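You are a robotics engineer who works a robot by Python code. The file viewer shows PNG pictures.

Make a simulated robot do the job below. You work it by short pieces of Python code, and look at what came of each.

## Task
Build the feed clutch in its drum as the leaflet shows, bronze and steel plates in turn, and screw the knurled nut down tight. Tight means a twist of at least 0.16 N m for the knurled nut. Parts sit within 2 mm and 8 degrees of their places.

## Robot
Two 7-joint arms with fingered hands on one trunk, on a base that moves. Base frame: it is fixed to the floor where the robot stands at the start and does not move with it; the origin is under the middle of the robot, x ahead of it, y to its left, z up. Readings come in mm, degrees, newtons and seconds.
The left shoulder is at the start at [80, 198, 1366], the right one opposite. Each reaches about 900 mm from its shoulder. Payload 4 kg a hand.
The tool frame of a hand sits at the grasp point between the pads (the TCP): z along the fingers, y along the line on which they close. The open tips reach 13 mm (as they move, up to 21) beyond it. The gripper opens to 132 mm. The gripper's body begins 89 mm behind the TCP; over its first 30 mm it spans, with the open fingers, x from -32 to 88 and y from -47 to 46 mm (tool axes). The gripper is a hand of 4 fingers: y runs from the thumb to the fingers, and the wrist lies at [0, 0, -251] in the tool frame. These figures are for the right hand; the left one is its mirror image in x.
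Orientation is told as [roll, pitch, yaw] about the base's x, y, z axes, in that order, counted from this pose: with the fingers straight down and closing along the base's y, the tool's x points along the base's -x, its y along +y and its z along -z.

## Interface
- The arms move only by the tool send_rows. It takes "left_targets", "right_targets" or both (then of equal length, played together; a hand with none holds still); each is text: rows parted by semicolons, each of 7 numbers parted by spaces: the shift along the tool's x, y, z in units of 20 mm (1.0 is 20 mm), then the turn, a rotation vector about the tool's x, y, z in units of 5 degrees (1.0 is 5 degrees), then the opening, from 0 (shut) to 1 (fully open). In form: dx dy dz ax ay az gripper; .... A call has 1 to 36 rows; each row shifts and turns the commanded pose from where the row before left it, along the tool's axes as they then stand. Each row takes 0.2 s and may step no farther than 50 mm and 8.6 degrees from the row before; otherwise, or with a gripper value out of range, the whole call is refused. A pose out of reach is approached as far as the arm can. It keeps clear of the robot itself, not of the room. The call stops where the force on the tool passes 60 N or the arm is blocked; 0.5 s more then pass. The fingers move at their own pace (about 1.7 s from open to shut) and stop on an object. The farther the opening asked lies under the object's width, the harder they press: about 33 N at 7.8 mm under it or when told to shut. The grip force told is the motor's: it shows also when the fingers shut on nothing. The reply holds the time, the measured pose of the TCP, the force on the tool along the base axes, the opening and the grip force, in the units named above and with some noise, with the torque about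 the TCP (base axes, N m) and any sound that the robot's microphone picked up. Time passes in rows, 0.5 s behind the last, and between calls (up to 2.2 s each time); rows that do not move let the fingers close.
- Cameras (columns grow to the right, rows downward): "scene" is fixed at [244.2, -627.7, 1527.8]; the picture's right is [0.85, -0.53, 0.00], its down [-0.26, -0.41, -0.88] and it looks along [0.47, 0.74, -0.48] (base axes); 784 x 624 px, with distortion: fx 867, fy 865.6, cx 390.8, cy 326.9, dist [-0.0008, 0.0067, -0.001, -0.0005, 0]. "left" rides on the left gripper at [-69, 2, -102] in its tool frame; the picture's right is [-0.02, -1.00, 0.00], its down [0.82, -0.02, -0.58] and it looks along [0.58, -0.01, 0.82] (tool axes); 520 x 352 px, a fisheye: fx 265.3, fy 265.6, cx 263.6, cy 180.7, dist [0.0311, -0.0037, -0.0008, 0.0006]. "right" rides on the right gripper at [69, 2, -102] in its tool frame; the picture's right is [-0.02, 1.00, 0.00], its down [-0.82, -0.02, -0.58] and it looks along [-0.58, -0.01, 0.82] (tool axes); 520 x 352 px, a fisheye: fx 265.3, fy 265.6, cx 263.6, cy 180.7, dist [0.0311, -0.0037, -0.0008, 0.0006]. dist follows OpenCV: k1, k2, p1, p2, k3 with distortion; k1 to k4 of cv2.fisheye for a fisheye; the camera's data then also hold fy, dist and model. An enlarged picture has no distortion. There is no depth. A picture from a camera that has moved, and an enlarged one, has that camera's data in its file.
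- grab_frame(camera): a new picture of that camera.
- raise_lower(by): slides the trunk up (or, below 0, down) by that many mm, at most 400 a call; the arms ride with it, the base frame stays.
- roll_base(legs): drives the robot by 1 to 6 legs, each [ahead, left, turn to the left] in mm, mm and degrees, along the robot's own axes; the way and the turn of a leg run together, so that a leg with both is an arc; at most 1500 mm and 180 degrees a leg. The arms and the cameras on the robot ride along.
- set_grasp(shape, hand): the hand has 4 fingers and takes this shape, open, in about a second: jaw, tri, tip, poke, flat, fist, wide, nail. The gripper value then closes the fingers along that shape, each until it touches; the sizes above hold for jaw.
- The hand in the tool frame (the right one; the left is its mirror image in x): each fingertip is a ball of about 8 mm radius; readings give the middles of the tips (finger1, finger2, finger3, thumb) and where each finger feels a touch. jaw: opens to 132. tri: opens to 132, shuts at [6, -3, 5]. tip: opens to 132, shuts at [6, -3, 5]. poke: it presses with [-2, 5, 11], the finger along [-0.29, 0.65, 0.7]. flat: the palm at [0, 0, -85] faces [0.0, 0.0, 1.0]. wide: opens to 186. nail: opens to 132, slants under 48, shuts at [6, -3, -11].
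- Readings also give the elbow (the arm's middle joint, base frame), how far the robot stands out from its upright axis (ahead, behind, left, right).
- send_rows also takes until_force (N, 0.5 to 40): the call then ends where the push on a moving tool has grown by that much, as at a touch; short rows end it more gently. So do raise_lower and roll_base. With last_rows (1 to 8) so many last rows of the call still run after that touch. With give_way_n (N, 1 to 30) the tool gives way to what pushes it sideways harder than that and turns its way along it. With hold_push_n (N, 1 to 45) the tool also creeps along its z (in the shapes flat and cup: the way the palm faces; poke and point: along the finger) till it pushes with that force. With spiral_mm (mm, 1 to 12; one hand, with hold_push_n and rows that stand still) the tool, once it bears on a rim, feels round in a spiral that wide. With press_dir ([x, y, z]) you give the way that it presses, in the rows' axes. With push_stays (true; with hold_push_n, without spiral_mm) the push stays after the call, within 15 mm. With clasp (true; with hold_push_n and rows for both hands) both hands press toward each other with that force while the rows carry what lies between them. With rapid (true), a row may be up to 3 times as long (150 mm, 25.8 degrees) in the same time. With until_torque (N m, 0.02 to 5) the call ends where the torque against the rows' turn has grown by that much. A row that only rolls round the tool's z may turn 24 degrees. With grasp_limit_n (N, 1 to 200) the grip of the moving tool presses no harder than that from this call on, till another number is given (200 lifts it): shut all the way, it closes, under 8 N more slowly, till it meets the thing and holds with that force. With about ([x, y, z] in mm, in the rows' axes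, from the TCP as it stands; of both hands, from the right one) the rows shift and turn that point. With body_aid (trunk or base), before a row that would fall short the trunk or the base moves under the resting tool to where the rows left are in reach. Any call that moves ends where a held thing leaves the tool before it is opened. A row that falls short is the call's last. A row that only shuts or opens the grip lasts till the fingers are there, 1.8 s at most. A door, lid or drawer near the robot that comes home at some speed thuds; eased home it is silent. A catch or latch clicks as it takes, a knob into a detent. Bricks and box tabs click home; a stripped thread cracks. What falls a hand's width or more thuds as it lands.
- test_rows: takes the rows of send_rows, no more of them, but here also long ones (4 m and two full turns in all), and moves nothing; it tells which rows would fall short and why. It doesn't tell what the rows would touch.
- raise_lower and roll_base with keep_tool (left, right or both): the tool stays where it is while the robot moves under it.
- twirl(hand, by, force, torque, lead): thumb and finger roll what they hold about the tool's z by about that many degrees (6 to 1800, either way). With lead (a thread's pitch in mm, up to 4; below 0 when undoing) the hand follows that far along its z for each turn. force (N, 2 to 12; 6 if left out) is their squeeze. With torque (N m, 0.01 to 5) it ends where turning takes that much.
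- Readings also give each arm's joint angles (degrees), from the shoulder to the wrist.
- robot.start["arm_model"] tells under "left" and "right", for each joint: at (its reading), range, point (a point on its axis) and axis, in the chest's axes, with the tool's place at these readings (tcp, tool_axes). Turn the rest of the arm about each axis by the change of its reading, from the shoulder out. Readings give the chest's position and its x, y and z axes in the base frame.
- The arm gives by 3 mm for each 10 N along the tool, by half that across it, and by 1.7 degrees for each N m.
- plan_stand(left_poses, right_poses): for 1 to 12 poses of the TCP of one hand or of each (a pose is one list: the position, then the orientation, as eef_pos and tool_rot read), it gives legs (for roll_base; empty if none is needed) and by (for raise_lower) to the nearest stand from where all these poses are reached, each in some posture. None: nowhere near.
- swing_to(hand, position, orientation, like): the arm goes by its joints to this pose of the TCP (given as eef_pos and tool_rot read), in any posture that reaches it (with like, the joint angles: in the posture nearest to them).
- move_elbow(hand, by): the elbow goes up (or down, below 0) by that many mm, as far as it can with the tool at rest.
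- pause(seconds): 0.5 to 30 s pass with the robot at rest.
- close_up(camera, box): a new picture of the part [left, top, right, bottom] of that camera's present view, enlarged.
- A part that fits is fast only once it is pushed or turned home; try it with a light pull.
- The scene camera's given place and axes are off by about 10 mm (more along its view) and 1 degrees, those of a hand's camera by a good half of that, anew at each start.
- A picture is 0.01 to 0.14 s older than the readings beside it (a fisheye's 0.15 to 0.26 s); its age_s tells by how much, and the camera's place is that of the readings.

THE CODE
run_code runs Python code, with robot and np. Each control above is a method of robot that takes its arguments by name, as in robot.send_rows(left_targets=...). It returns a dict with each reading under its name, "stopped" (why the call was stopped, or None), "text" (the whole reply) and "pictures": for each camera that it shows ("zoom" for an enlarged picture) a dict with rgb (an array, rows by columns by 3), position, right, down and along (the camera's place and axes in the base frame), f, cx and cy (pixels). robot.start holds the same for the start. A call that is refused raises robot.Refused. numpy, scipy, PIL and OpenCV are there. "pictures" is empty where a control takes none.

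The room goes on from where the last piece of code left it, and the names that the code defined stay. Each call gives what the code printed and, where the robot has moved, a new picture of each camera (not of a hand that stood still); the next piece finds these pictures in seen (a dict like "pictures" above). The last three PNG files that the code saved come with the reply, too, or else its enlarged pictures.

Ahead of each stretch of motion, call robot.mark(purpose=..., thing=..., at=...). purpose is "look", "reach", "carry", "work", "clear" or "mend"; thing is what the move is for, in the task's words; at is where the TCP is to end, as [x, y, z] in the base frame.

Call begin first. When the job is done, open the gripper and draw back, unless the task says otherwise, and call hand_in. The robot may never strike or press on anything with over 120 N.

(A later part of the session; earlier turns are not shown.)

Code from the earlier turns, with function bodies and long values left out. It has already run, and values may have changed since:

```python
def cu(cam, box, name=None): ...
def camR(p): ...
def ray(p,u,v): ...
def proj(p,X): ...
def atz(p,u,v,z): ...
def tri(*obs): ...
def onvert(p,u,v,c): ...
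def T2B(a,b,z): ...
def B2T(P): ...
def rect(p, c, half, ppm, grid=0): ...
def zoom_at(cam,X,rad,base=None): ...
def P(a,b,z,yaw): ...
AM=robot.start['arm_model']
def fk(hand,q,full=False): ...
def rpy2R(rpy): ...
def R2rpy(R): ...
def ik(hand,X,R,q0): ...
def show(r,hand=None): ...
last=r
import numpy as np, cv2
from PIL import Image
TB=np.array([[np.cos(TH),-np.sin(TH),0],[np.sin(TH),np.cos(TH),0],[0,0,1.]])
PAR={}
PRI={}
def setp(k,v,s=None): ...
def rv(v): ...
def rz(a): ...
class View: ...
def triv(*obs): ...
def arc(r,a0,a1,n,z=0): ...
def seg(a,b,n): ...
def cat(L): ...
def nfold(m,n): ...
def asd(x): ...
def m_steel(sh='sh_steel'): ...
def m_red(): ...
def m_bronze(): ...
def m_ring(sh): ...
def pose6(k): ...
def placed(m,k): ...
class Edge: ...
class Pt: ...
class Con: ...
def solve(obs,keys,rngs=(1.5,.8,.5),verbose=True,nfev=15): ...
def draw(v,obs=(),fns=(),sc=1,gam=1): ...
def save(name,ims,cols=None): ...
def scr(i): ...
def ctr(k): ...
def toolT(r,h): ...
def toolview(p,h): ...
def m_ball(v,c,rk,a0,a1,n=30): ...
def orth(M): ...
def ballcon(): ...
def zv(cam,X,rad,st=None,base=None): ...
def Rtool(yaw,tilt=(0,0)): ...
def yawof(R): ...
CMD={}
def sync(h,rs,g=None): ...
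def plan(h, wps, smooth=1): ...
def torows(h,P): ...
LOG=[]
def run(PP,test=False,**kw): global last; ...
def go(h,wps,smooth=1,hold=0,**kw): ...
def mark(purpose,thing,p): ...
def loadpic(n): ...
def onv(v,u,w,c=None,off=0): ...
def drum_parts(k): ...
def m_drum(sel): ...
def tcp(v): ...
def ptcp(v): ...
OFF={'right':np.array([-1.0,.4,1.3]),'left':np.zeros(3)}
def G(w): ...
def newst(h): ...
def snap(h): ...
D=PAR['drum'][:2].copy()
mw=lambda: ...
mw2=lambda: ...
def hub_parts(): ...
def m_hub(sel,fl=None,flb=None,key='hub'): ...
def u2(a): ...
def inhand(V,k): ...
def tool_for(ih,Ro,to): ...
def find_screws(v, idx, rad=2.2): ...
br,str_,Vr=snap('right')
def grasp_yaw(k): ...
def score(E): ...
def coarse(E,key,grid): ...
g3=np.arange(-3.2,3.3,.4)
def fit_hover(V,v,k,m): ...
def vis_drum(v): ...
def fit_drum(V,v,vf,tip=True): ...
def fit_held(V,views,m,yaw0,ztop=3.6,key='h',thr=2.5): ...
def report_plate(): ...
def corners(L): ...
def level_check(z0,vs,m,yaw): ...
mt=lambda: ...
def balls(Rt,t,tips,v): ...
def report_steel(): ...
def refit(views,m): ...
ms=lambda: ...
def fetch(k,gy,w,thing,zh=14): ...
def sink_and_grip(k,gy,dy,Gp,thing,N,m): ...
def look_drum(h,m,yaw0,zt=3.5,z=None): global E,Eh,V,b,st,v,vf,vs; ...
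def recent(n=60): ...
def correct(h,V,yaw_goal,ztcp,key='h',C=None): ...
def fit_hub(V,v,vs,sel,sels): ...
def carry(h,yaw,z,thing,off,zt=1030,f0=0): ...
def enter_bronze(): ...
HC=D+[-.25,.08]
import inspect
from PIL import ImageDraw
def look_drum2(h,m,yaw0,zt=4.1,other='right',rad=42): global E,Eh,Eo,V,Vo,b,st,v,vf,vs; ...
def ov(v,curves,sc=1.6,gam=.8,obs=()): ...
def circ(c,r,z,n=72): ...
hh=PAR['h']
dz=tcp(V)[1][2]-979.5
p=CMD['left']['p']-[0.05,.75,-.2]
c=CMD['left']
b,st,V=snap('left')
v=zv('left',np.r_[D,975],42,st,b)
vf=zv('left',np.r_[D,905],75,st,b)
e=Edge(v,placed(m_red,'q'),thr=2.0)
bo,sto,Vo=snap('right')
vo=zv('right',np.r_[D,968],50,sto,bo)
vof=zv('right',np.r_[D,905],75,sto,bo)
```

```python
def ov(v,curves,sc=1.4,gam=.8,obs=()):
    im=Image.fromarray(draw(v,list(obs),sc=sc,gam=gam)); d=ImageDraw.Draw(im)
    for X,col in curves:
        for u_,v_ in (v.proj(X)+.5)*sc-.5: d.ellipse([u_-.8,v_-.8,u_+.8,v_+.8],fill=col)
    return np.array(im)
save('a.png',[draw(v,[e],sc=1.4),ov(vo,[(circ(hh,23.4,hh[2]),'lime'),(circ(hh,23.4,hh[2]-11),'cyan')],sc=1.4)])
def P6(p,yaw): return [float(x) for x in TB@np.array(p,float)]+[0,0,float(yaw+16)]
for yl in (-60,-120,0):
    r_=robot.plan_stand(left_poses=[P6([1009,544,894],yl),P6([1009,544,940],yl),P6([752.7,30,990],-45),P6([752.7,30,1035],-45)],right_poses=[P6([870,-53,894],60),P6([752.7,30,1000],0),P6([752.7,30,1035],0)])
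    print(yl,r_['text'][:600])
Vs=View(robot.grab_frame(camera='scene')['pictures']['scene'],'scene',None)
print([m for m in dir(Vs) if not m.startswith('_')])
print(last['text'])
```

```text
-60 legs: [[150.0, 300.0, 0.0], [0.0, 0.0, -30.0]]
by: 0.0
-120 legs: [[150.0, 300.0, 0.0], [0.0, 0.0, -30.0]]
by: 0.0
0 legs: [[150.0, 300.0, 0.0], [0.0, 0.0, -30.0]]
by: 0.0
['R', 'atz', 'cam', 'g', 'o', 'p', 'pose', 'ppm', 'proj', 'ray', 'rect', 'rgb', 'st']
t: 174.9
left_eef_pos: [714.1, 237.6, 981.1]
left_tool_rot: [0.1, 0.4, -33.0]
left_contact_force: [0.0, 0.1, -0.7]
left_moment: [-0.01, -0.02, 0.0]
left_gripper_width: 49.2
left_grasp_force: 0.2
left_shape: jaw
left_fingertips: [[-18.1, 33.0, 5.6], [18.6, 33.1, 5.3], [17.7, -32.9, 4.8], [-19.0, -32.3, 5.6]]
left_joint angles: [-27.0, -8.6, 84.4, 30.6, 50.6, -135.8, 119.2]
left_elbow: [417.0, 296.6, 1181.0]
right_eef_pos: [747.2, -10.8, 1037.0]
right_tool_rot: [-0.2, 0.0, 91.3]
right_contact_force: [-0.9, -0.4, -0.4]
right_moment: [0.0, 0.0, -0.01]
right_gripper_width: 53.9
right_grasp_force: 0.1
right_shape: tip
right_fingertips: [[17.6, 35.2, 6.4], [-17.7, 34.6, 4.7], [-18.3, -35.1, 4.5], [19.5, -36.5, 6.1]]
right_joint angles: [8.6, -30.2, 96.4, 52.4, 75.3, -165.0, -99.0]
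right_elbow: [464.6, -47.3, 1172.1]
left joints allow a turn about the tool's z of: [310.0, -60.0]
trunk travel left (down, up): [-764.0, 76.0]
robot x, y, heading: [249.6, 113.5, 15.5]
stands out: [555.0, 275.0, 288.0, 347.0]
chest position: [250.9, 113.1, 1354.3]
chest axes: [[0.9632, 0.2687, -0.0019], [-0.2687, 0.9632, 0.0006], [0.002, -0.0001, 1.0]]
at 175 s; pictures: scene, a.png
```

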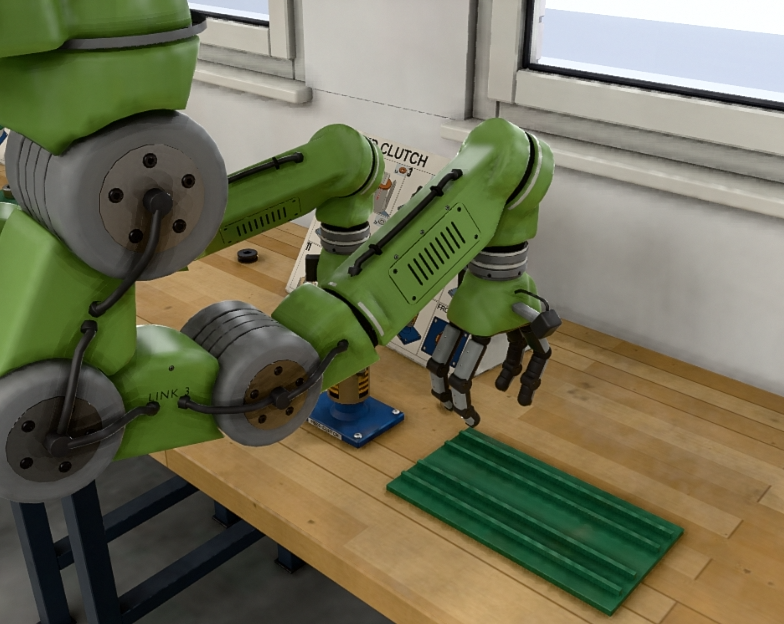

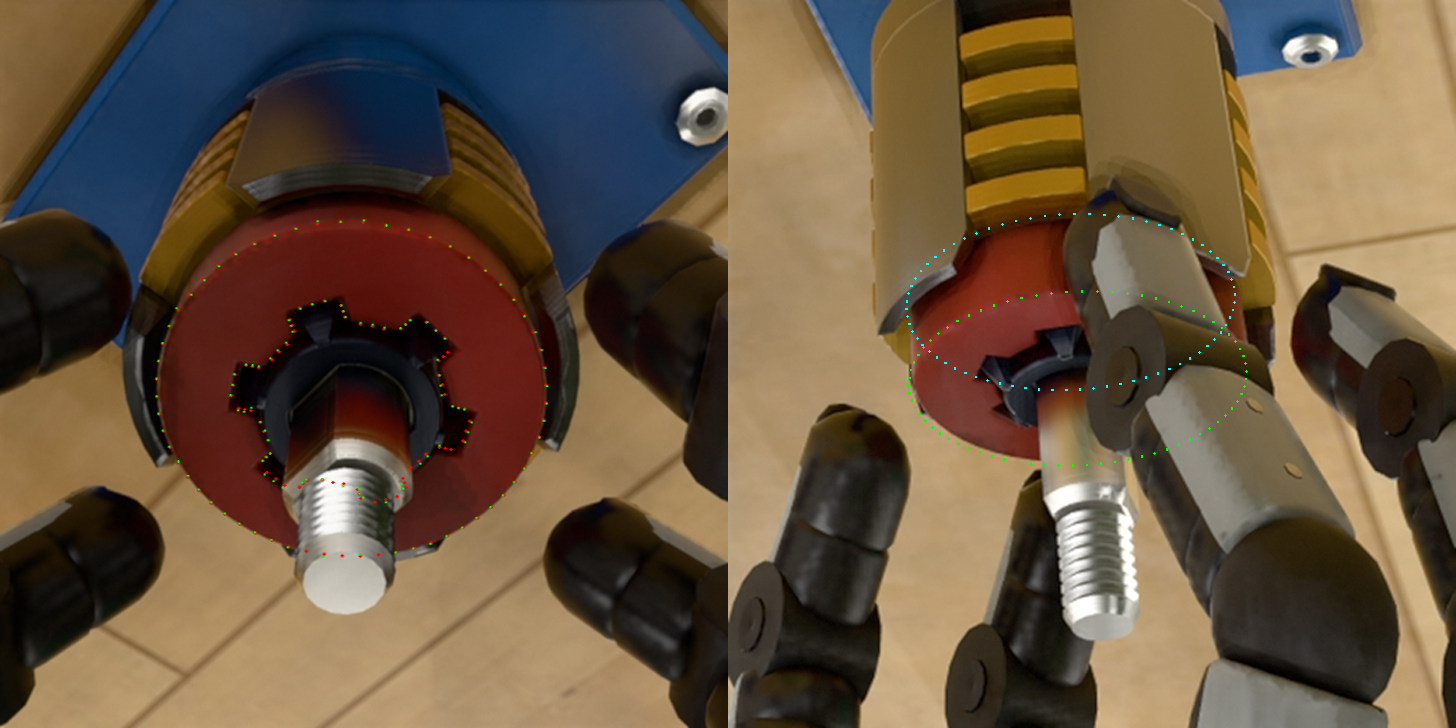

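```python
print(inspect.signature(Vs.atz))
for uv in [(140,437),(250,509),(420,620),(20,356)]:
    print(uv,Vs.atz(np.array([uv],float),880.4))
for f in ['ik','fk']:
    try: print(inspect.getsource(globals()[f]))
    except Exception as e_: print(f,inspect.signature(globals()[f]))
bl=robot.grab_frame(camera='left')['pictures']['left']; br=robot.grab_frame(camera='right')['pictures']['right']
Image.fromarray(cu('left',[280,150,520,352])['rgb']).save('a.png'); Image.fromarray(br['rgb']).save('b.png')
print(robot.start['text'][:1500] if 'text' in robot.start else robot.start.keys())
```

```text
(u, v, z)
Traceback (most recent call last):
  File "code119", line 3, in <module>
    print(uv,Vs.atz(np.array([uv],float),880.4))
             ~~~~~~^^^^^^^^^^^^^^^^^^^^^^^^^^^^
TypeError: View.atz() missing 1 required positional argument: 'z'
at 175 s; pictures: none, as the robot has not moved
```

```python
for uv in [(140,437),(250,509),(420,620),(20,356)]:
    print(uv,Vs.atz(uv[0],uv[1],880.4))
bl=robot.grab_frame(camera='left')['pictures']['left']; br=robot.grab_frame(camera='right')['pictures']['right']
Image.fromarray(cu('left',[280,150,520,352])['rgb']).save('a.png'); Image.fromarray(br['rgb']).save('b.png')
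print(robot.start['text'][:1500] if 'text' in robot.start else robot.start.keys())
```

```text
(140, 437) [538.89 200.48 880.4 ]
(250, 509) [540.51 -15.97 880.4 ]
(420, 620) [ 542.64 -269.35  880.4 ]
(20, 356) [540.25 515.24 880.4 ]
t: 0.0
left_eef_pos: [411.7, 261.4, 986.5]
left_tool_rot: [0.1, 0.0, -0.1]
left_contact_force: [0.6, -0.5, -0.7]
left_moment: [-0.04, 0.0, -0.02]
left_gripper_width: 131.9
left_grasp_force: 0.1
left_shape: jaw
left_fingertips: [[-17.9, 73.8, 5.3], [18.7, 73.8, 5.6], [17.8, -74.1, 5.4], [-18.7, -74.1, 4.8]]
left_joint angles: [10.8, -39.5, 87.5, 65.5, 61.5, -149.7, 140.7]
left_elbow: [120.3, 206.5, 1151.8]
right_eef_pos: [376.9, -91.6, 986.5]
right_tool_rot: [0.0, -0.1, 0.0]
right_contact_force: [-0.6, -0.3, 0.3]
right_moment: [0.01, 0.01, 0.0]
right_gripper_width: 131.9
right_grasp_force: 0.0
right_shape: jaw
right_fingertips: [[17.4, 73.8, 5.1], [-17.7, 74.2, 5.0], [-18.3, -74.4, 4.6], [18.0, -74.0, 5.7]]
right_joint angles: [-19.7, -46.3, 89.8, 69.6, 60.6, -148.7, -9.7]
right_elbow: [99.5, -193.1, 1149.9]
trunk travel left (down, up): [-775.0, 65.0]
robot x, y, heading: [0.8, 0.2, 0.3]
stands out: [506.0, 275.0, 345.0, 309.0]
chest position: [1.3, -1.1, 1365.6]
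chest axes: [[1.0, 0.0, -0.0012], [0.0, 1.0, -0.0003], [0.0012, 0.0003, 1.0]]
at 175 s; pictures: a.png, b.png
```

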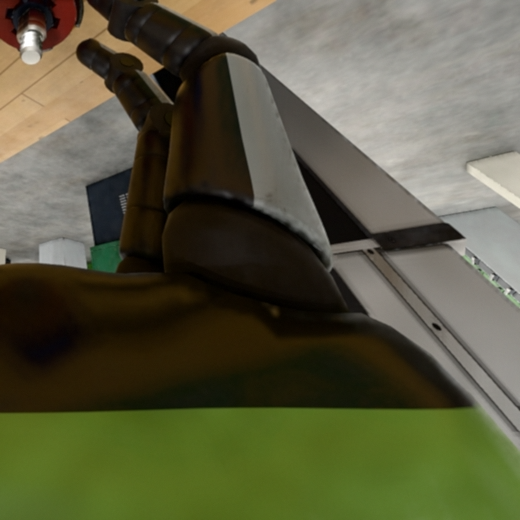

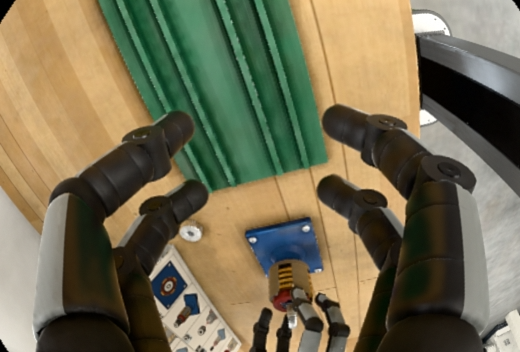

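```python
print('foot',Vs.atz(283,565,0))
def atx(V_,u,v_,x):
    a=V_.atz(u,v_,0); b=V_.atz(u,v_,800); return a+(b-a)*(x-a[0])/(b[0]-a[0])
for uv in [(75,495),(110,620),(10,380),(50,560)]: print(uv,[np.round(atx(Vs,*uv,x)) for x in (560,600)])
Image.fromarray(cu('scene',[0,330,380,624])['rgb']).save('a.png')
bo,sto,Vo=snap('right'); 
Image.fromarray(cu('right',[380,0,520,200])['rgb']).save('b.png')
for uv in [(415,35),(418,92),(435,10),(450,30),(438,122),(519,88),(519,190)]: print(uv,[np.round(Vo.atz(*uv,z)) for z in (0,250,600,880)])
```

```text
foot [1104.92  621.74    0.  ]
(75, 495) [array([560., 472., 627.]), array([600., 563., 554.])]
(110, 620) [array([560., 438., 369.]), array([600., 525., 276.])]
(10, 380) [array([560., 623., 785.]), array([600., 726., 725.])]
(50, 560) [array([560., 635., 386.]), array([600., 738., 294.])]
(415, 35) [array([ 70., -51.,   0.]), array([ 208., -101.,  250.]), array([ 401., -170.,  600.]), array([ 555., -225.,  880.])]
(418, 92) [array([ 77., 225.,   0.]), array([213., 114., 250.]), array([404., -40., 600.]), array([ 557., -163.,  880.])]
(435, 10) [array([ -53., -154.,    0.]), array([ 112., -181.,  250.]), array([ 343., -218.,  600.]), array([ 527., -248.,  880.])]
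(450, 30) [array([-128.,  -55.,    0.]), array([  53., -104.,  250.]), array([ 307., -172.,  600.]), array([ 511., -226.,  880.])]
(438, 122) [array([-44., 414.,   0.]), array([119., 262., 250.]), array([347.,  49., 600.]), array([ 530., -121.,  880.])]
(519, 88) [array([-663.,  310.,    0.]), array([-364.,  181.,  250.]), array([ 55.,   0., 600.]), array([ 391., -144.,  880.])]
(519, 190) [array([-934., 1174.,    0.]), array([-575.,  855.,  250.]), array([-72., 408., 600.]), array([330.,  50., 880.])]
at 175 s; pictures: a.png, b.png
```

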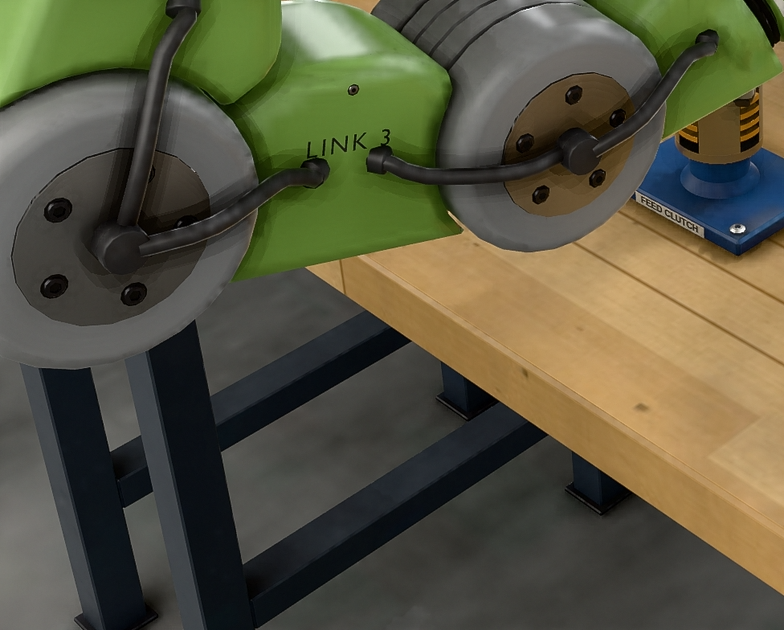

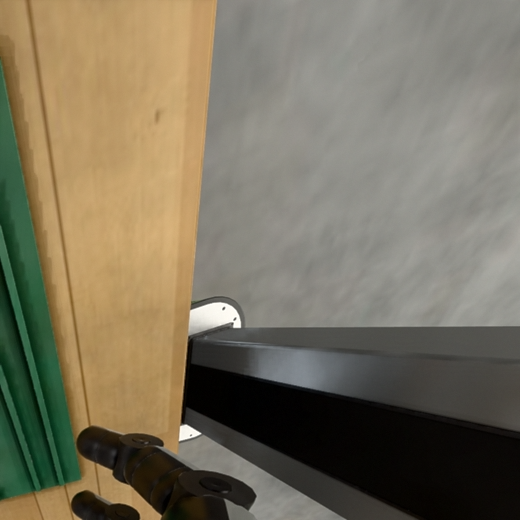

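```python
CMD['left']['p']=tcp(V)[1]+[1,0.5,0]; CMD['left']['R']=rz(-.2)@CMD['left']['R']
p=CMD['left']['p']
w=[(np.r_[p[:2],1010],None,None,14),(np.r_[p[:2]+[1,6],1031],None,None,20),([768,95,1036],-56,G(46),34),([850,430,1010],-98,None,46),([864,474,1000],-100,None,24)]
go('left',w,test=True)
mark('reach','spring pack',[864,474,1000]); r=go('left',w)
print(r['text'])
```

```text
18 rows: every row is in reach
left fingertips at the last pose, as now bent (base frame): [[738.0, 679.0, 998.0], [734.0, 715.0, 997.0], [668.0, 709.0, 998.0], [673.0, 672.0, 998.0]]
left n 18 t 179.7 T [ 866.25  472.33 1002.4 ] yaw -100.30 err [ 2.25 -1.67  2.4 ] tilt [0.15 0.28] F [ 0.16 -0.15 -0.4 ] M [ 0.01  0.01 -0.01] w 45.1 g 0.0
   tips [[-18.1, 31.1, 5.8], [18.3, 31.2, 5.4], [17.9, -30.8, 4.3], [-19.1, -30.6, 6.1]]
   > left joints allow a turn about the tool's z of: [200.0, -160.0]
t: 179.7
left_eef_pos: [702.5, 692.8, 1002.4]
left_tool_rot: [0.1, 0.3, -84.3]
left_contact_force: [0.2, -0.1, -0.4]
left_moment: [0.01, 0.01, -0.01]
left_gripper_width: 45.1
left_grasp_force: 0.0
left_shape: jaw
left_fingertips: [[-18.1, 31.1, 5.8], [18.3, 31.2, 5.4], [17.9, -30.8, 4.3], [-19.1, -30.6, 6.1]]
left_joint angles: [24.9, 32.6, 38.9, 36.0, 51.2, -136.6, 16.7]
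left_elbow: [472.8, 494.5, 1198.8]
right_eef_pos: [747.8, -10.7, 1037.6]
right_tool_rot: [-0.2, 0.0, 91.3]
right_contact_force: [0.1, -0.6, -0.2]
right_moment: [0.01, 0.0, 0.0]
right_gripper_width: 53.9
right_grasp_force: 0.2
right_shape: tip
right_fingertips: [[17.6, 35.2, 6.4], [-17.7, 34.6, 4.7], [-18.3, -35.1, 4.5], [19.5, -36.5, 6.1]]
right_joint angles: [8.6, -30.1, 95.1, 53.7, 75.3, -165.1, -99.0]
right_elbow: [462.8, -44.7, 1180.1]
left joints allow a turn about the tool's z of: [200.0, -160.0]
trunk travel left (down, up): [-764.0, 76.0]
robot x, y, heading: [249.6, 113.5, 15.5]
stands out: [663.0, 275.0, 495.0, 346.0]
chest position: [251.2, 114.7, 1358.5]
chest axes: [[0.9632, 0.2687, -0.0024], [-0.2687, 0.9632, -0.0006], [0.0022, 0.0012, 1.0]]
at 180 s; pictures: scene, left
```

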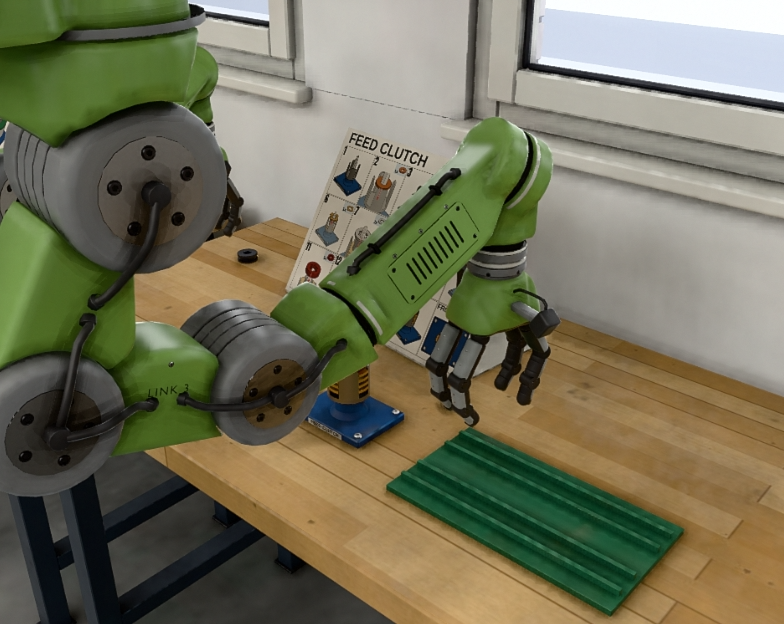

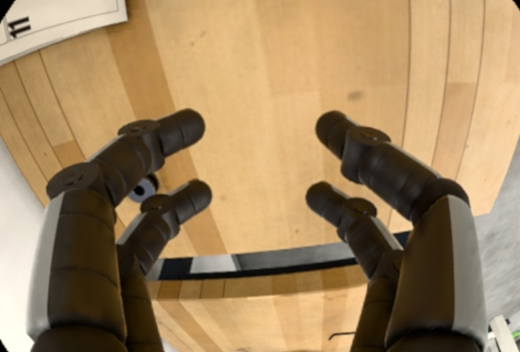

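```python
mark('reach','spring pack',[1006,540,1000])
r=robot.roll_base(legs=[[57,181,-10]],keep_tool='right'); LOG.append(r); last=r
print(r['text'])
for h in ('left','right'):
    R_,t_=toolT(r,h); print(h,t_,yawof(R_))
print(np.array(r['robot x, y, heading'][:2]+[0])@TB)
```

```text
t: 180.2
left_eef_pos: [702.6, 693.0, 1002.4]
left_tool_rot: [0.1, 0.3, -84.3]
left_contact_force: [0.4, 0.2, -0.4]
left_moment: [0.03, 0.02, 0.0]
left_gripper_width: 45.1
left_grasp_force: 0.1
left_shape: jaw
left_fingertips: [[-18.1, 31.1, 5.8], [18.3, 31.2, 5.4], [17.9, -30.8, 4.3], [-19.1, -30.6, 6.1]]
left_joint angles: [24.9, 32.6, 38.9, 36.0, 51.2, -136.6, 16.7]
left_elbow: [470.6, 496.6, 1196.7]
right_eef_pos: [747.8, -10.6, 1037.6]
right_tool_rot: [-0.2, 0.0, 91.3]
right_contact_force: [-0.9, 1.0, 0.2]
right_moment: [0.0, 0.05, -0.03]
right_gripper_width: 53.9
right_grasp_force: 0.0
right_shape: tip
right_fingertips: [[17.6, 35.2, 6.4], [-17.7, 34.6, 4.7], [-18.3, -35.1, 4.5], [19.5, -36.5, 6.1]]
right_joint angles: [8.6, -30.1, 95.1, 53.7, 75.3, -165.1, -99.0]
right_elbow: [462.8, -44.7, 1180.1]
trunk travel left (down, up): [-768.0, 72.0]
robot x, y, heading: [249.6, 113.5, 15.5]
stands out: [664.0, 275.0, 495.0, 346.0]
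chest position: [251.3, 114.8, 1358.5]
chest axes: [[0.9632, 0.2687, -0.0025], [-0.2687, 0.9632, -0.0007], [0.0022, 0.0013, 1.0]]
cut short: leg 1
left [ 866.4   472.49 1002.4 ] -100.30026180005237
right [ 715.91 -216.31 1037.6 ] 75.3
[271.22  40.3    0.  ]
at 180 s; pictures: scene
```

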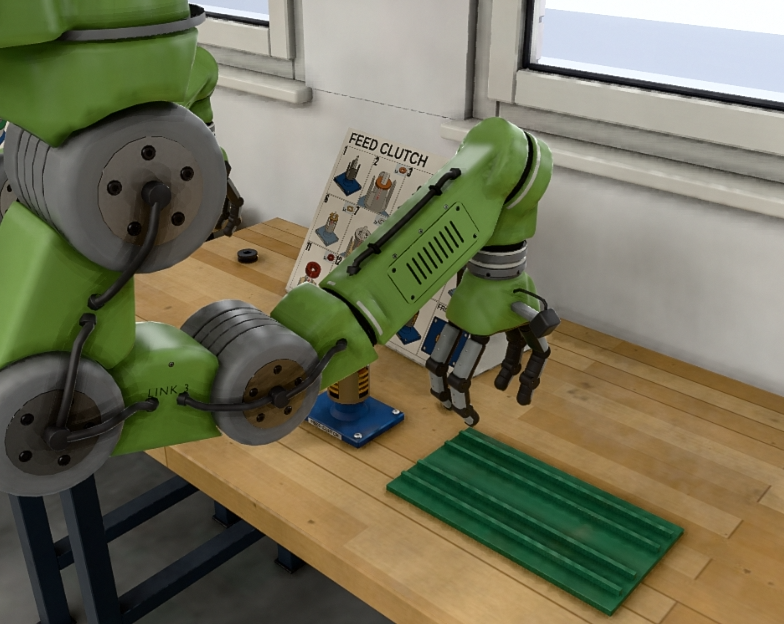

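```python
print(AM['right']['range'])
r=robot.roll_base(legs=[[57,181,-10]]); LOG.append(r); last=r
print(r['text'])
for h in ('left','right'):
    R_,t_=toolT(r,h); print(h,t_,yawof(R_))
print(np.array(r['robot x, y, heading'][:2]+[0])@TB)
```

```text
[[-107.0, 107.0], [-66.0, 124.0], [-26.0, 95.0], [2.0, 147.0], [-164.0, 164.0], [-164.0, 164.0], [-172.0, 172.0]]
t: 182.5
left_eef_pos: [819.0, 796.8, 1001.6]
left_tool_rot: [0.0, 0.3, -94.1]
left_contact_force: [0.3, 0.1, 0.4]
left_moment: [0.01, 0.01, 0.03]
left_gripper_width: 45.1
left_grasp_force: 0.0
left_shape: jaw
left_fingertips: [[-18.1, 31.1, 5.8], [18.3, 31.2, 5.4], [17.9, -30.8, 4.3], [-19.1, -30.6, 6.1]]
left_joint angles: [25.0, 32.6, 38.9, 36.0, 51.3, -136.6, 16.7]
left_elbow: [557.4, 642.0, 1200.7]
right_eef_pos: [742.1, 95.8, 1037.1]
right_tool_rot: [-0.2, 0.1, 81.4]
right_contact_force: [-0.3, 0.0, -0.3]
right_moment: [-0.01, -0.03, 0.02]
right_gripper_width: 53.9
right_grasp_force: 0.1
right_shape: tip
right_fingertips: [[17.6, 35.2, 6.4], [-17.7, 34.6, 4.7], [-18.3, -35.1, 4.5], [19.5, -36.5, 6.1]]
right_joint angles: [8.6, -30.2, 95.1, 53.7, 75.3, -165.1, -99.0]
right_elbow: [451.8, 107.9, 1176.6]
trunk travel left (down, up): [-768.0, 72.0]
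robot x, y, heading: [267.5, 301.3, 5.8]
stands out: [664.0, 275.0, 496.0, 345.0]
chest position: [274.2, 303.4, 1358.7]
chest axes: [[0.9951, 0.0985, -0.0029], [-0.0985, 0.9951, -0.0017], [0.0027, 0.0019, 1.0]]
left [1006.9   540.19 1001.6 ] -110.10000000000001
right [ 739.76 -112.46 1037.1 ] 65.40017453314674
[340.19 215.9    0.  ]
at 182 s; pictures: scene, right, left
```

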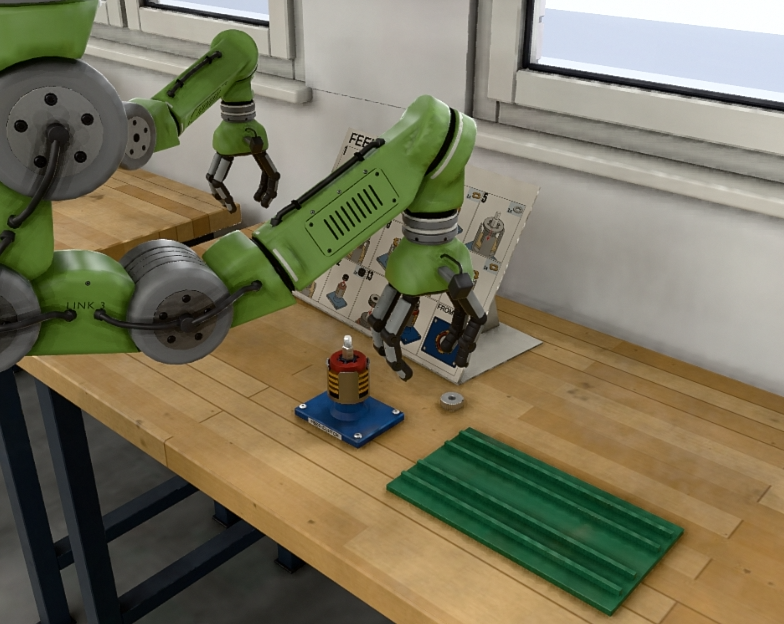

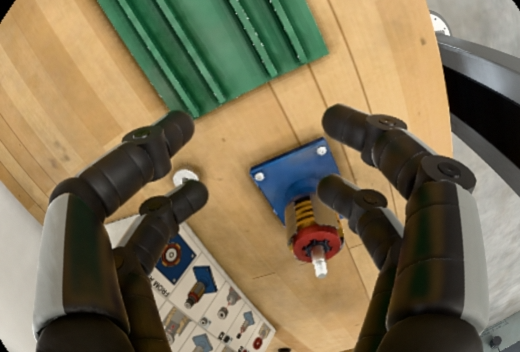

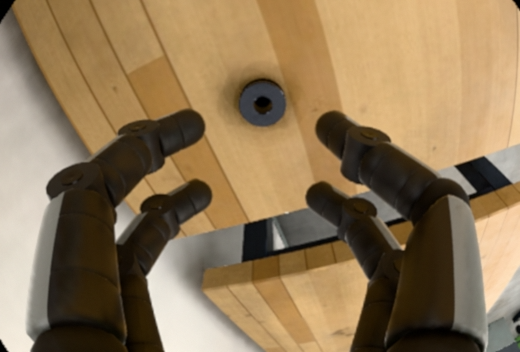

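```python
for h in ('left','right'): sync(h,r)
CMD['right']['R']=Rtool(65.2); CMD['left']['R']=Rtool(-109.9)
bo,sto,Vo=snap('right'); vo=zv('right',np.r_[D,972],42,sto,bo); vof=zv('right',np.r_[D,905],75,sto,bo)
print(np.round(Vo.proj(np.array([[D[0],D[1],1004.4]])),1))
bl,stl,Vl=snap('left'); vl=zv('left',PAR['spr'][:3]-[0,0,5],32,stl,bl)
vs=zv('scene',np.r_[D,975],38)
s=PAR['spr']
save('a.png',[ov(vl,[(circ(s,19,s[2]),'lime'),(circ(s,7.25,s[2],24),'lime')],gam=.6),ov(vo,[(circ(D,23.4,973.1),'lime'),(circ(D,4,1004.4,16),'cyan')]),ov(vs,[(circ(D,23.4,973.1),'lime'),(circ(D,10.7,974.7,24),'cyan')],sc=1.1)])
```

```text
[[321.9 275.7]]
at 182 s; pictures: none, as the robot has not moved
```

```python
save('a.png',[ov(vl,[(circ(s,19,s[2]),'lime'),(circ(s,7.25,s[2],24),'lime')],gam=.6),ov(vo,[(circ(D,23.4,973.1),'lime'),(circ(D,4,1004.4,16),'cyan')])])
save('b.png',[ov(vs,[(circ(D,23.4,973.1),'lime'),(circ(D,10.7,974.7,24),'cyan')],sc=1.4)])
```

```text
at 182 s; pictures: a.png, b.png
```

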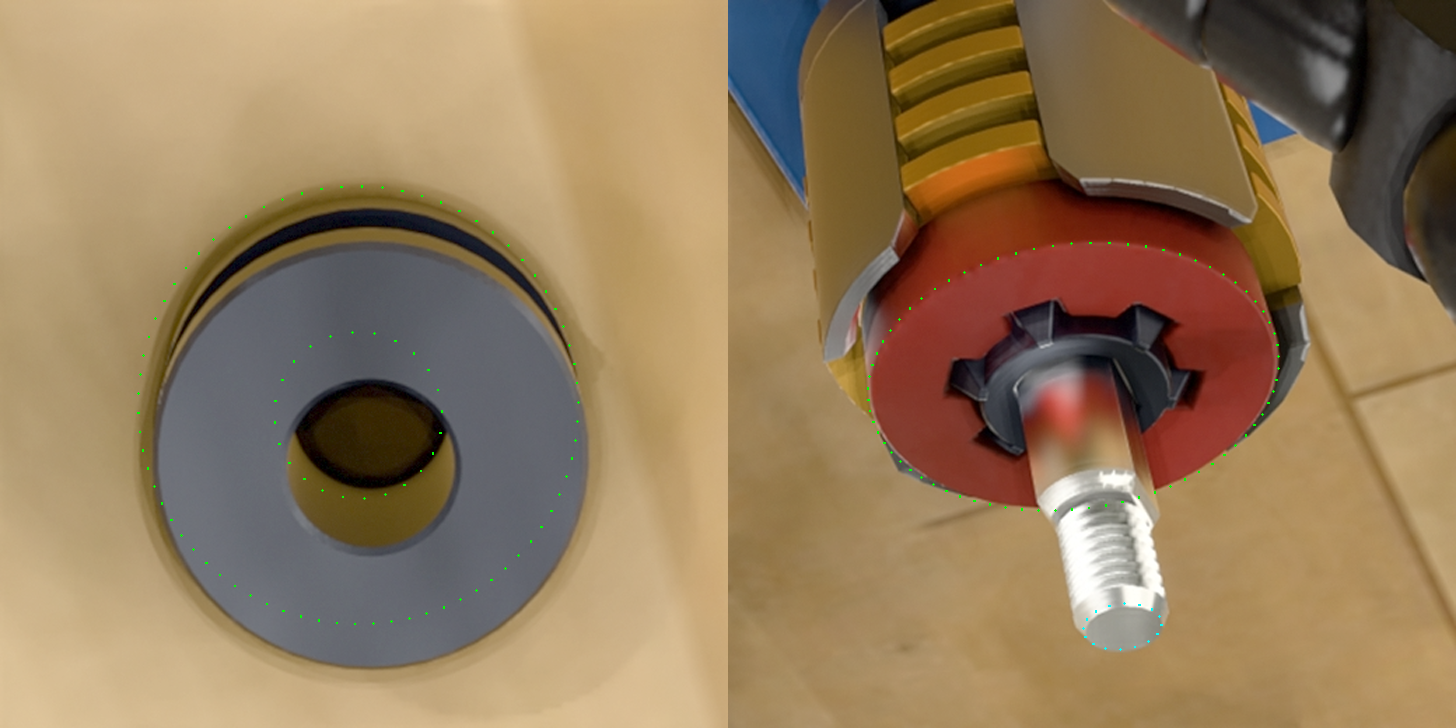

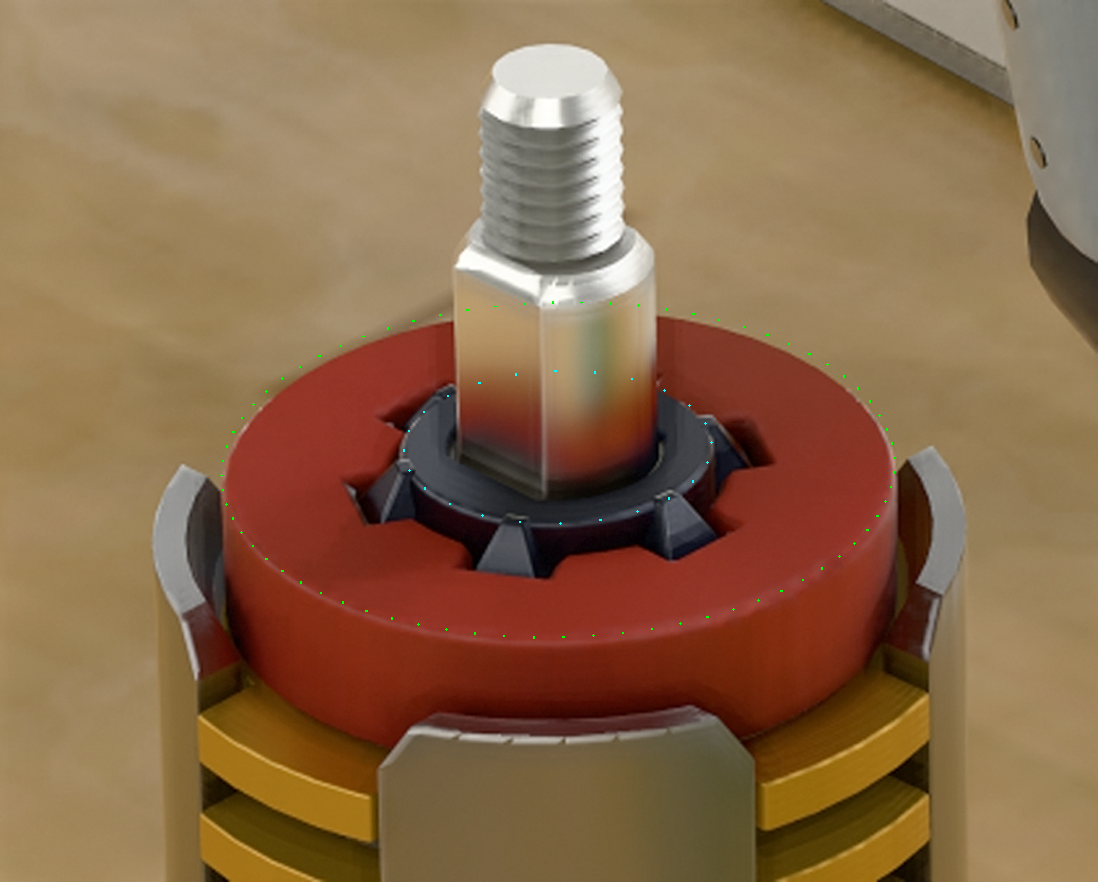

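```python
setp('sh_spr',[18.9,7.3],[.5,.5])
def m_spr(): return cat([arc(PAR['sh_spr'][0],0,352.5,48),arc(PAR['sh_spr'][1],0,345,24)])
uvc=vl.proj(np.array([PAR['spr'][:3]]))[0]; c0=vl.atz(372/1.4,460/1.4,895.2); print(c0)
setp('spr',[c0[0],c0[1],895.2,0],[5,5,.3,.01])
e=Edge(vl,placed(m_spr,'spr'),thr=2.0); coarse([e],'spr',{0:g3,1:g3}); _=solve([e],['spr','sh_spr'],rngs=(.7,.5,.35)); ptcp(Vl)
s=PAR['spr']; R_=PAR['sh_spr'][0]
save('a.png',[ov(vl,[(circ(s,R_,z),c) for z,c in ((891.2,'cyan'),(884.4,'yellow'),(880.4,'magenta'))],gam=.6,obs=[e],sc=2)])
```

```text
[1009.16  547.82  895.2 ]
spr [1009.36  548.25  895.2     0.  ] +- [0.05 0.11 0.3  0.01]
sh_spr [18.98  7.37] +- [0.04 0.05]
res [(71, 0.76)]
tcp [1008.04  539.57 1003.64] yaw -110.09 tilt [0.14 0.42] err [ 1.14 -0.62  2.04]
at 182 s; pictures: a.png
```

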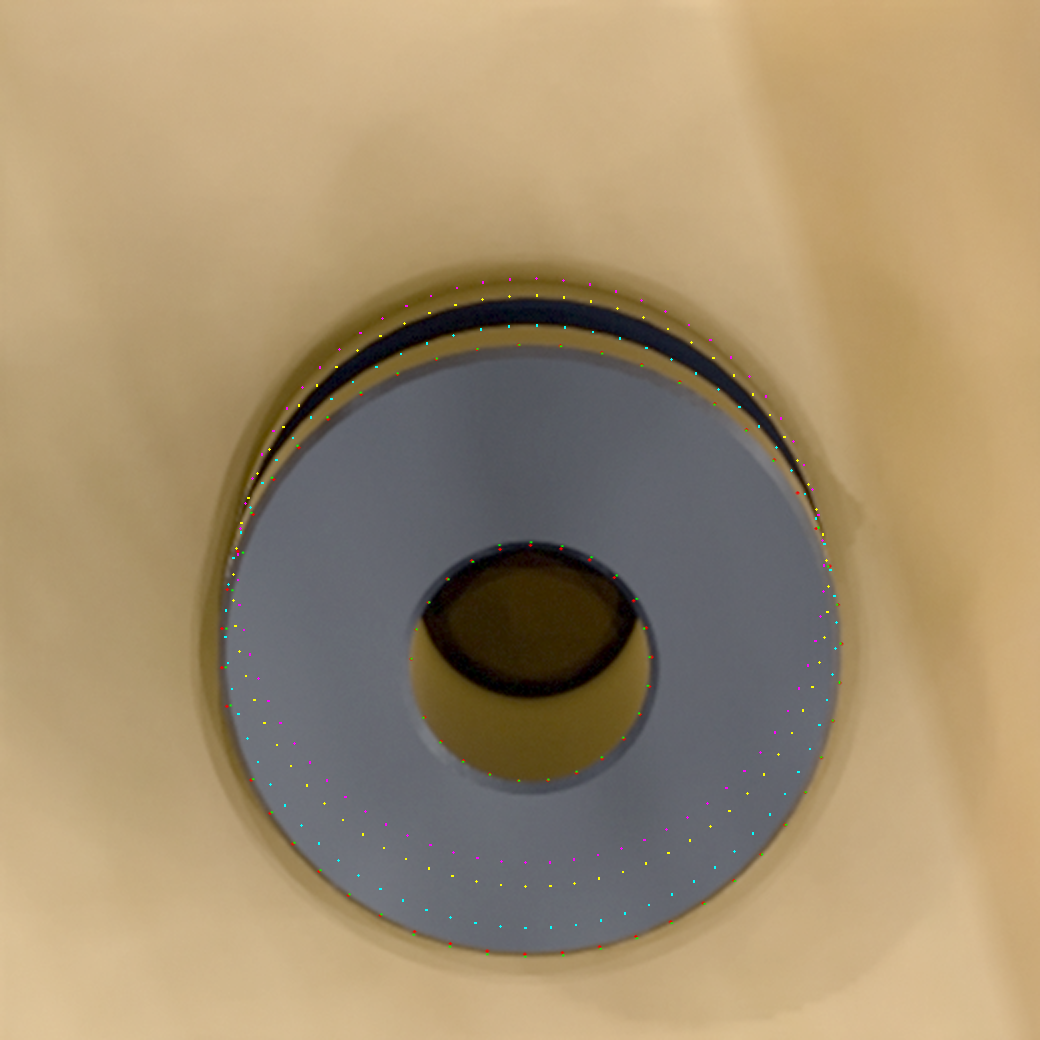

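```python
OFF['left']=np.array([.6,-.8,1.2])
Gp=np.r_[PAR['spr'][:2],897.5]
mark('reach','spring pack',Gp)
w=[(Gp+[0,0,32]-OFF['left'],-150,None,22),(Gp+[0,0,9]-OFF['left'],None,None,12)]
r=go('left',w,hold=2)
bl,stl,Vl=snap('left'); vl=zv('left',PAR['spr'][:3],40,stl,bl); el,dy=fit_hover(Vl,vl,'spr',m_spr); print(dy)
save('a.png',[draw(vl,[el],sc=1.4,gam=.7)])
```

```text
left n 10 t 184.7 T [1010.12  549.25  906.2 ] yaw -150.20 err [1.36 0.2  0.9 ] tilt [-0.15  0.26] F [ 1.07  0.11 -0.1 ] M [ 0.02 -0.03  0.01] w 45.1 g 0.0
   tips [[-18.1, 31.1, 5.8], [18.3, 31.2, 5.4], [17.9, -30.8, 4.3], [-19.1, -30.6, 6.1]]
   > left_mean force: [0.28, -0.1, -0.51]
   > right_mean force: [-0.04, 0.03, -0.08]
   > left joints allow a turn about the tool's z of: [130.0, -210.0]
edges 71 median px 0.36155383422012466
tcp [1009.28  548.45  907.82] yaw -150.09 tilt [-0.12  0.36] err [ 0.52 -0.6   2.52]
part in tool [-0.05  0.3  12.62]
-0.08734291327601795
at 185 s; pictures: scene, left, a.png
```

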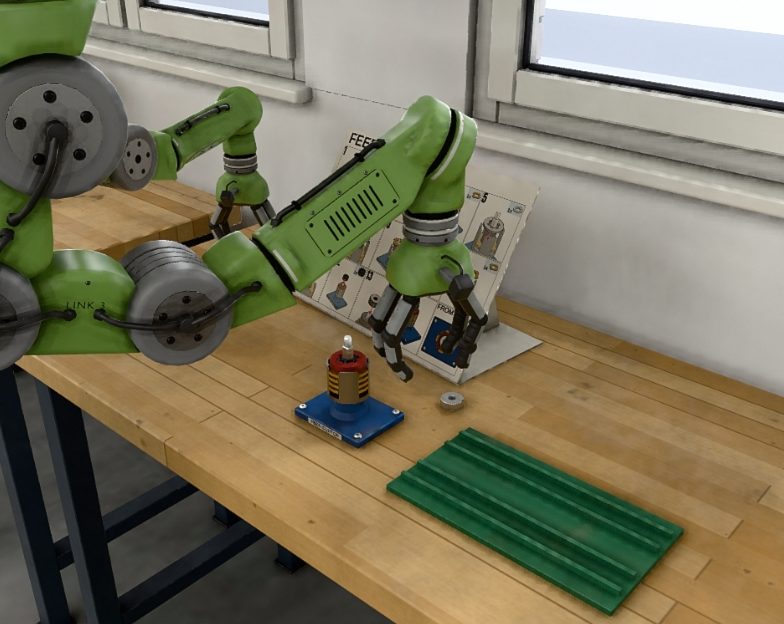

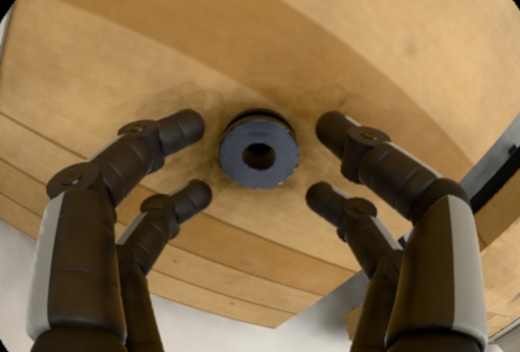

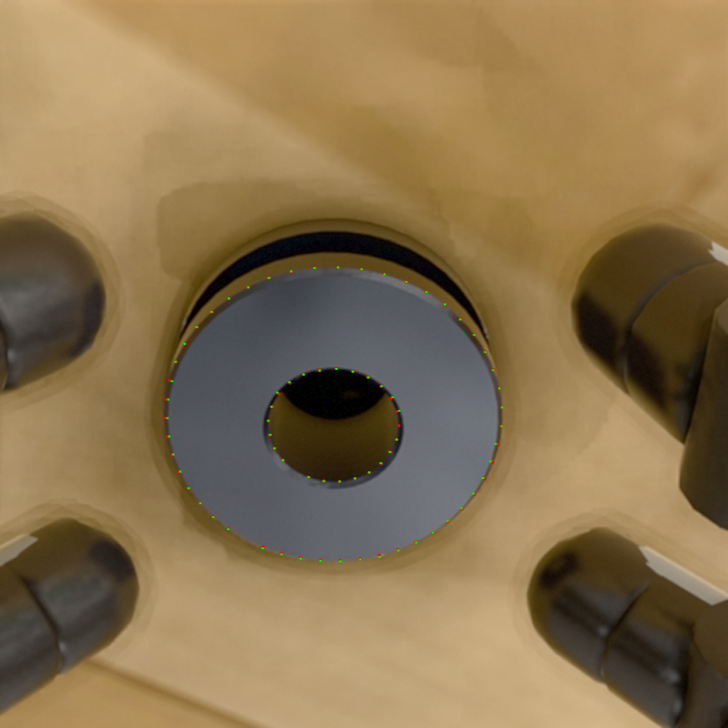

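```python
p=CMD['left']['p']+[0,0,-10.3]; R_=CMD['left']['R']
P=plan('left',[(p+[0,0,3],None,G(40),4),(p,None,G(36),3)],smooth=0)
r=run({'left':P+[P[-1],(p,R_,0)]},grasp_limit_n=9)
bl,stl,Vl=snap('left'); vl=zv('left',PAR['spr'][:3],40,stl,bl)
Eh=fit_held(Vl,[vl],m_spr,0,2.5); print(inhand(Vl,'h')[1]); ptcp(Vl)
save('a.png',[draw(vl,Eh,sc=1.4,gam=.7)])
```

```text
left n 5 t 187.4 T [1010.76  548.55  896.6 ] yaw -150.20 err [ 1.99 -0.5   1.6 ] tilt [-0.15  0.26] F [ 0.23 -0.27  0.6 ] M [ 0.    0.   -0.02] w 16.1 g 6.7
   tips [[-18.3, 13.7, 5.3], [17.8, 15.9, 5.0], [18.1, -15.8, 5.1], [-18.5, -14.5, 5.0]]
   > left_mean force: [-0.1, -0.03, 0.2]
   > left_touch: [[-15.0, 11.2, 2.9], [15.2, 12.2, 3.5], [14.7, -11.3, 4.2], [-14.1, -10.0, 2.7]]
   > right_mean force: [-0.3, 0.01, 0.08]
   > left joints allow a turn about the tool's z of: [130.0, -210.0]
held fit [(70, 0.37)] pose [1012.6   549.51  895.24   -0.     -1.11    1.53] +- [0.2  0.12 0.35 9.   0.49 0.49] offset [259.9  519.34] top under tcp 1.14
[2.46 0.06 1.14]
tcp [1010.44  548.33  896.38] yaw -150.04 tilt [-0.12  0.32] err [ 1.67 -0.72  1.38]
at 187 s; pictures: scene, left, a.png
```

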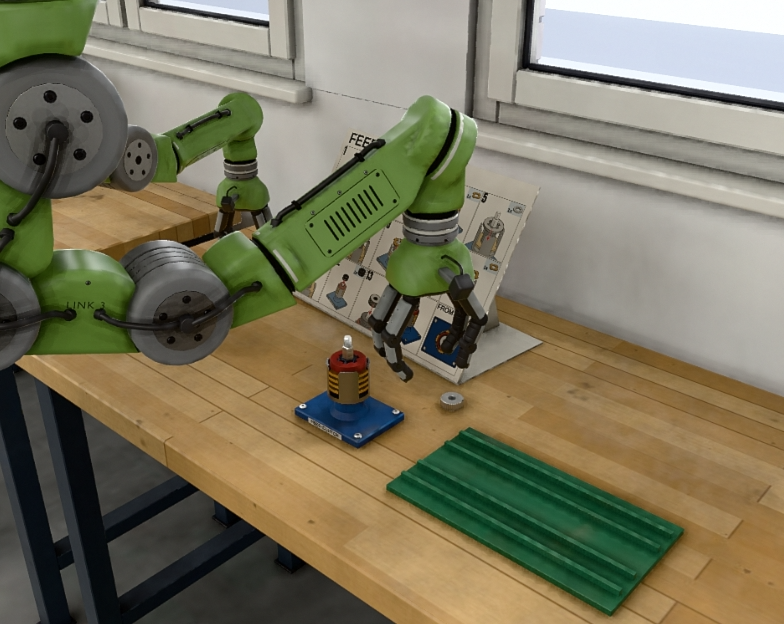

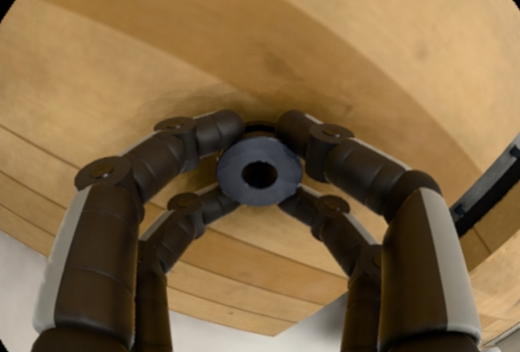

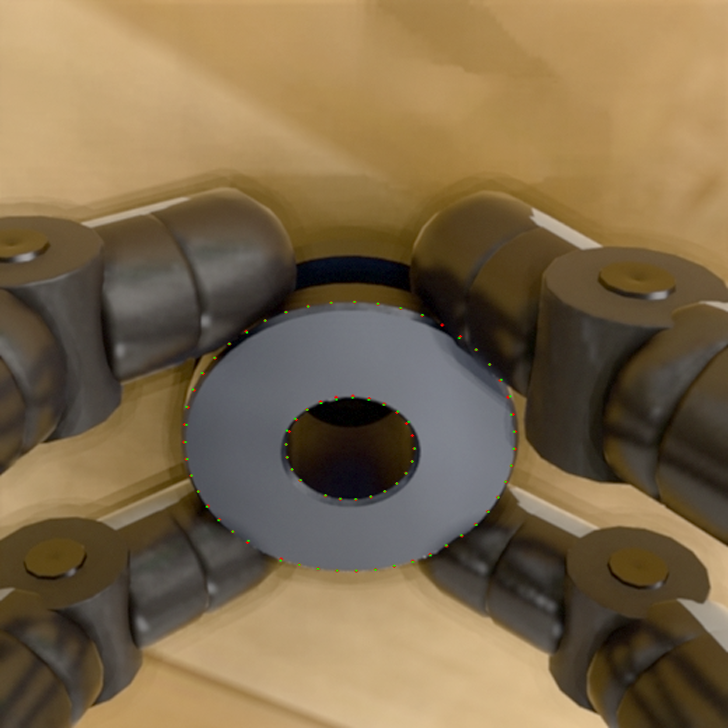

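```python
p0=CMD['left']['p'].copy(); mark('carry','spring pack',np.r_[D,1030])
r=go('left',[(p0+[0,0,4],None,None,2),(p0+[-1,0,18],None,None,7)],smooth=0,hold=1)
bl,stl,Vl=snap('left'); t=tcp(Vl)[1]; vl=zv('left',t-[0,0,5],34,stl,bl)
Eh=fit_held(Vl,[vl],m_spr,0,1.5); print(inhand(Vl,'h'))
save('a.png',[draw(vl,Eh,sc=1.6,gam=.7)])
```

```text
left n 6 t 189.1 T [1007.2   549.57  915.1 ] yaw -150.20 err [-0.56  0.52  2.1 ] tilt [-0.06  0.31] F [-0.54 -0.05 -0.9 ] M [ 0.05 -0.    0.  ] w 15.1 g 8.9
   tips [[-18.1, 13.1, 5.1], [17.8, 14.0, 4.5], [18.1, -13.9, 3.6], [-19.2, -12.2, 3.4]]
   > left_touch: [[-15.2, 10.0, 2.3], [14.8, 10.5, 3.2], [14.9, -10.7, 3.6], [-17.0, -10.0, 2.5]]
   > left joints allow a turn about the tool's z of: [140.0, -210.0]
held fit [(68, 0.55)] pose [1010.55  548.43  915.01   -0.68    2.     -0.43] +- [0.16 0.1  0.28 9.   0.45 0.45] offset [257.86 518.26] top under tcp -0.76
(array([[ 0.86,  0.51, -0.02],
       [ 0.51, -0.86,  0.02],
       [-0.01, -0.03, -1.  ]]), array([ 1.93,  0.32, -0.75]))
at 189 s; pictures: scene, left, a.png
```

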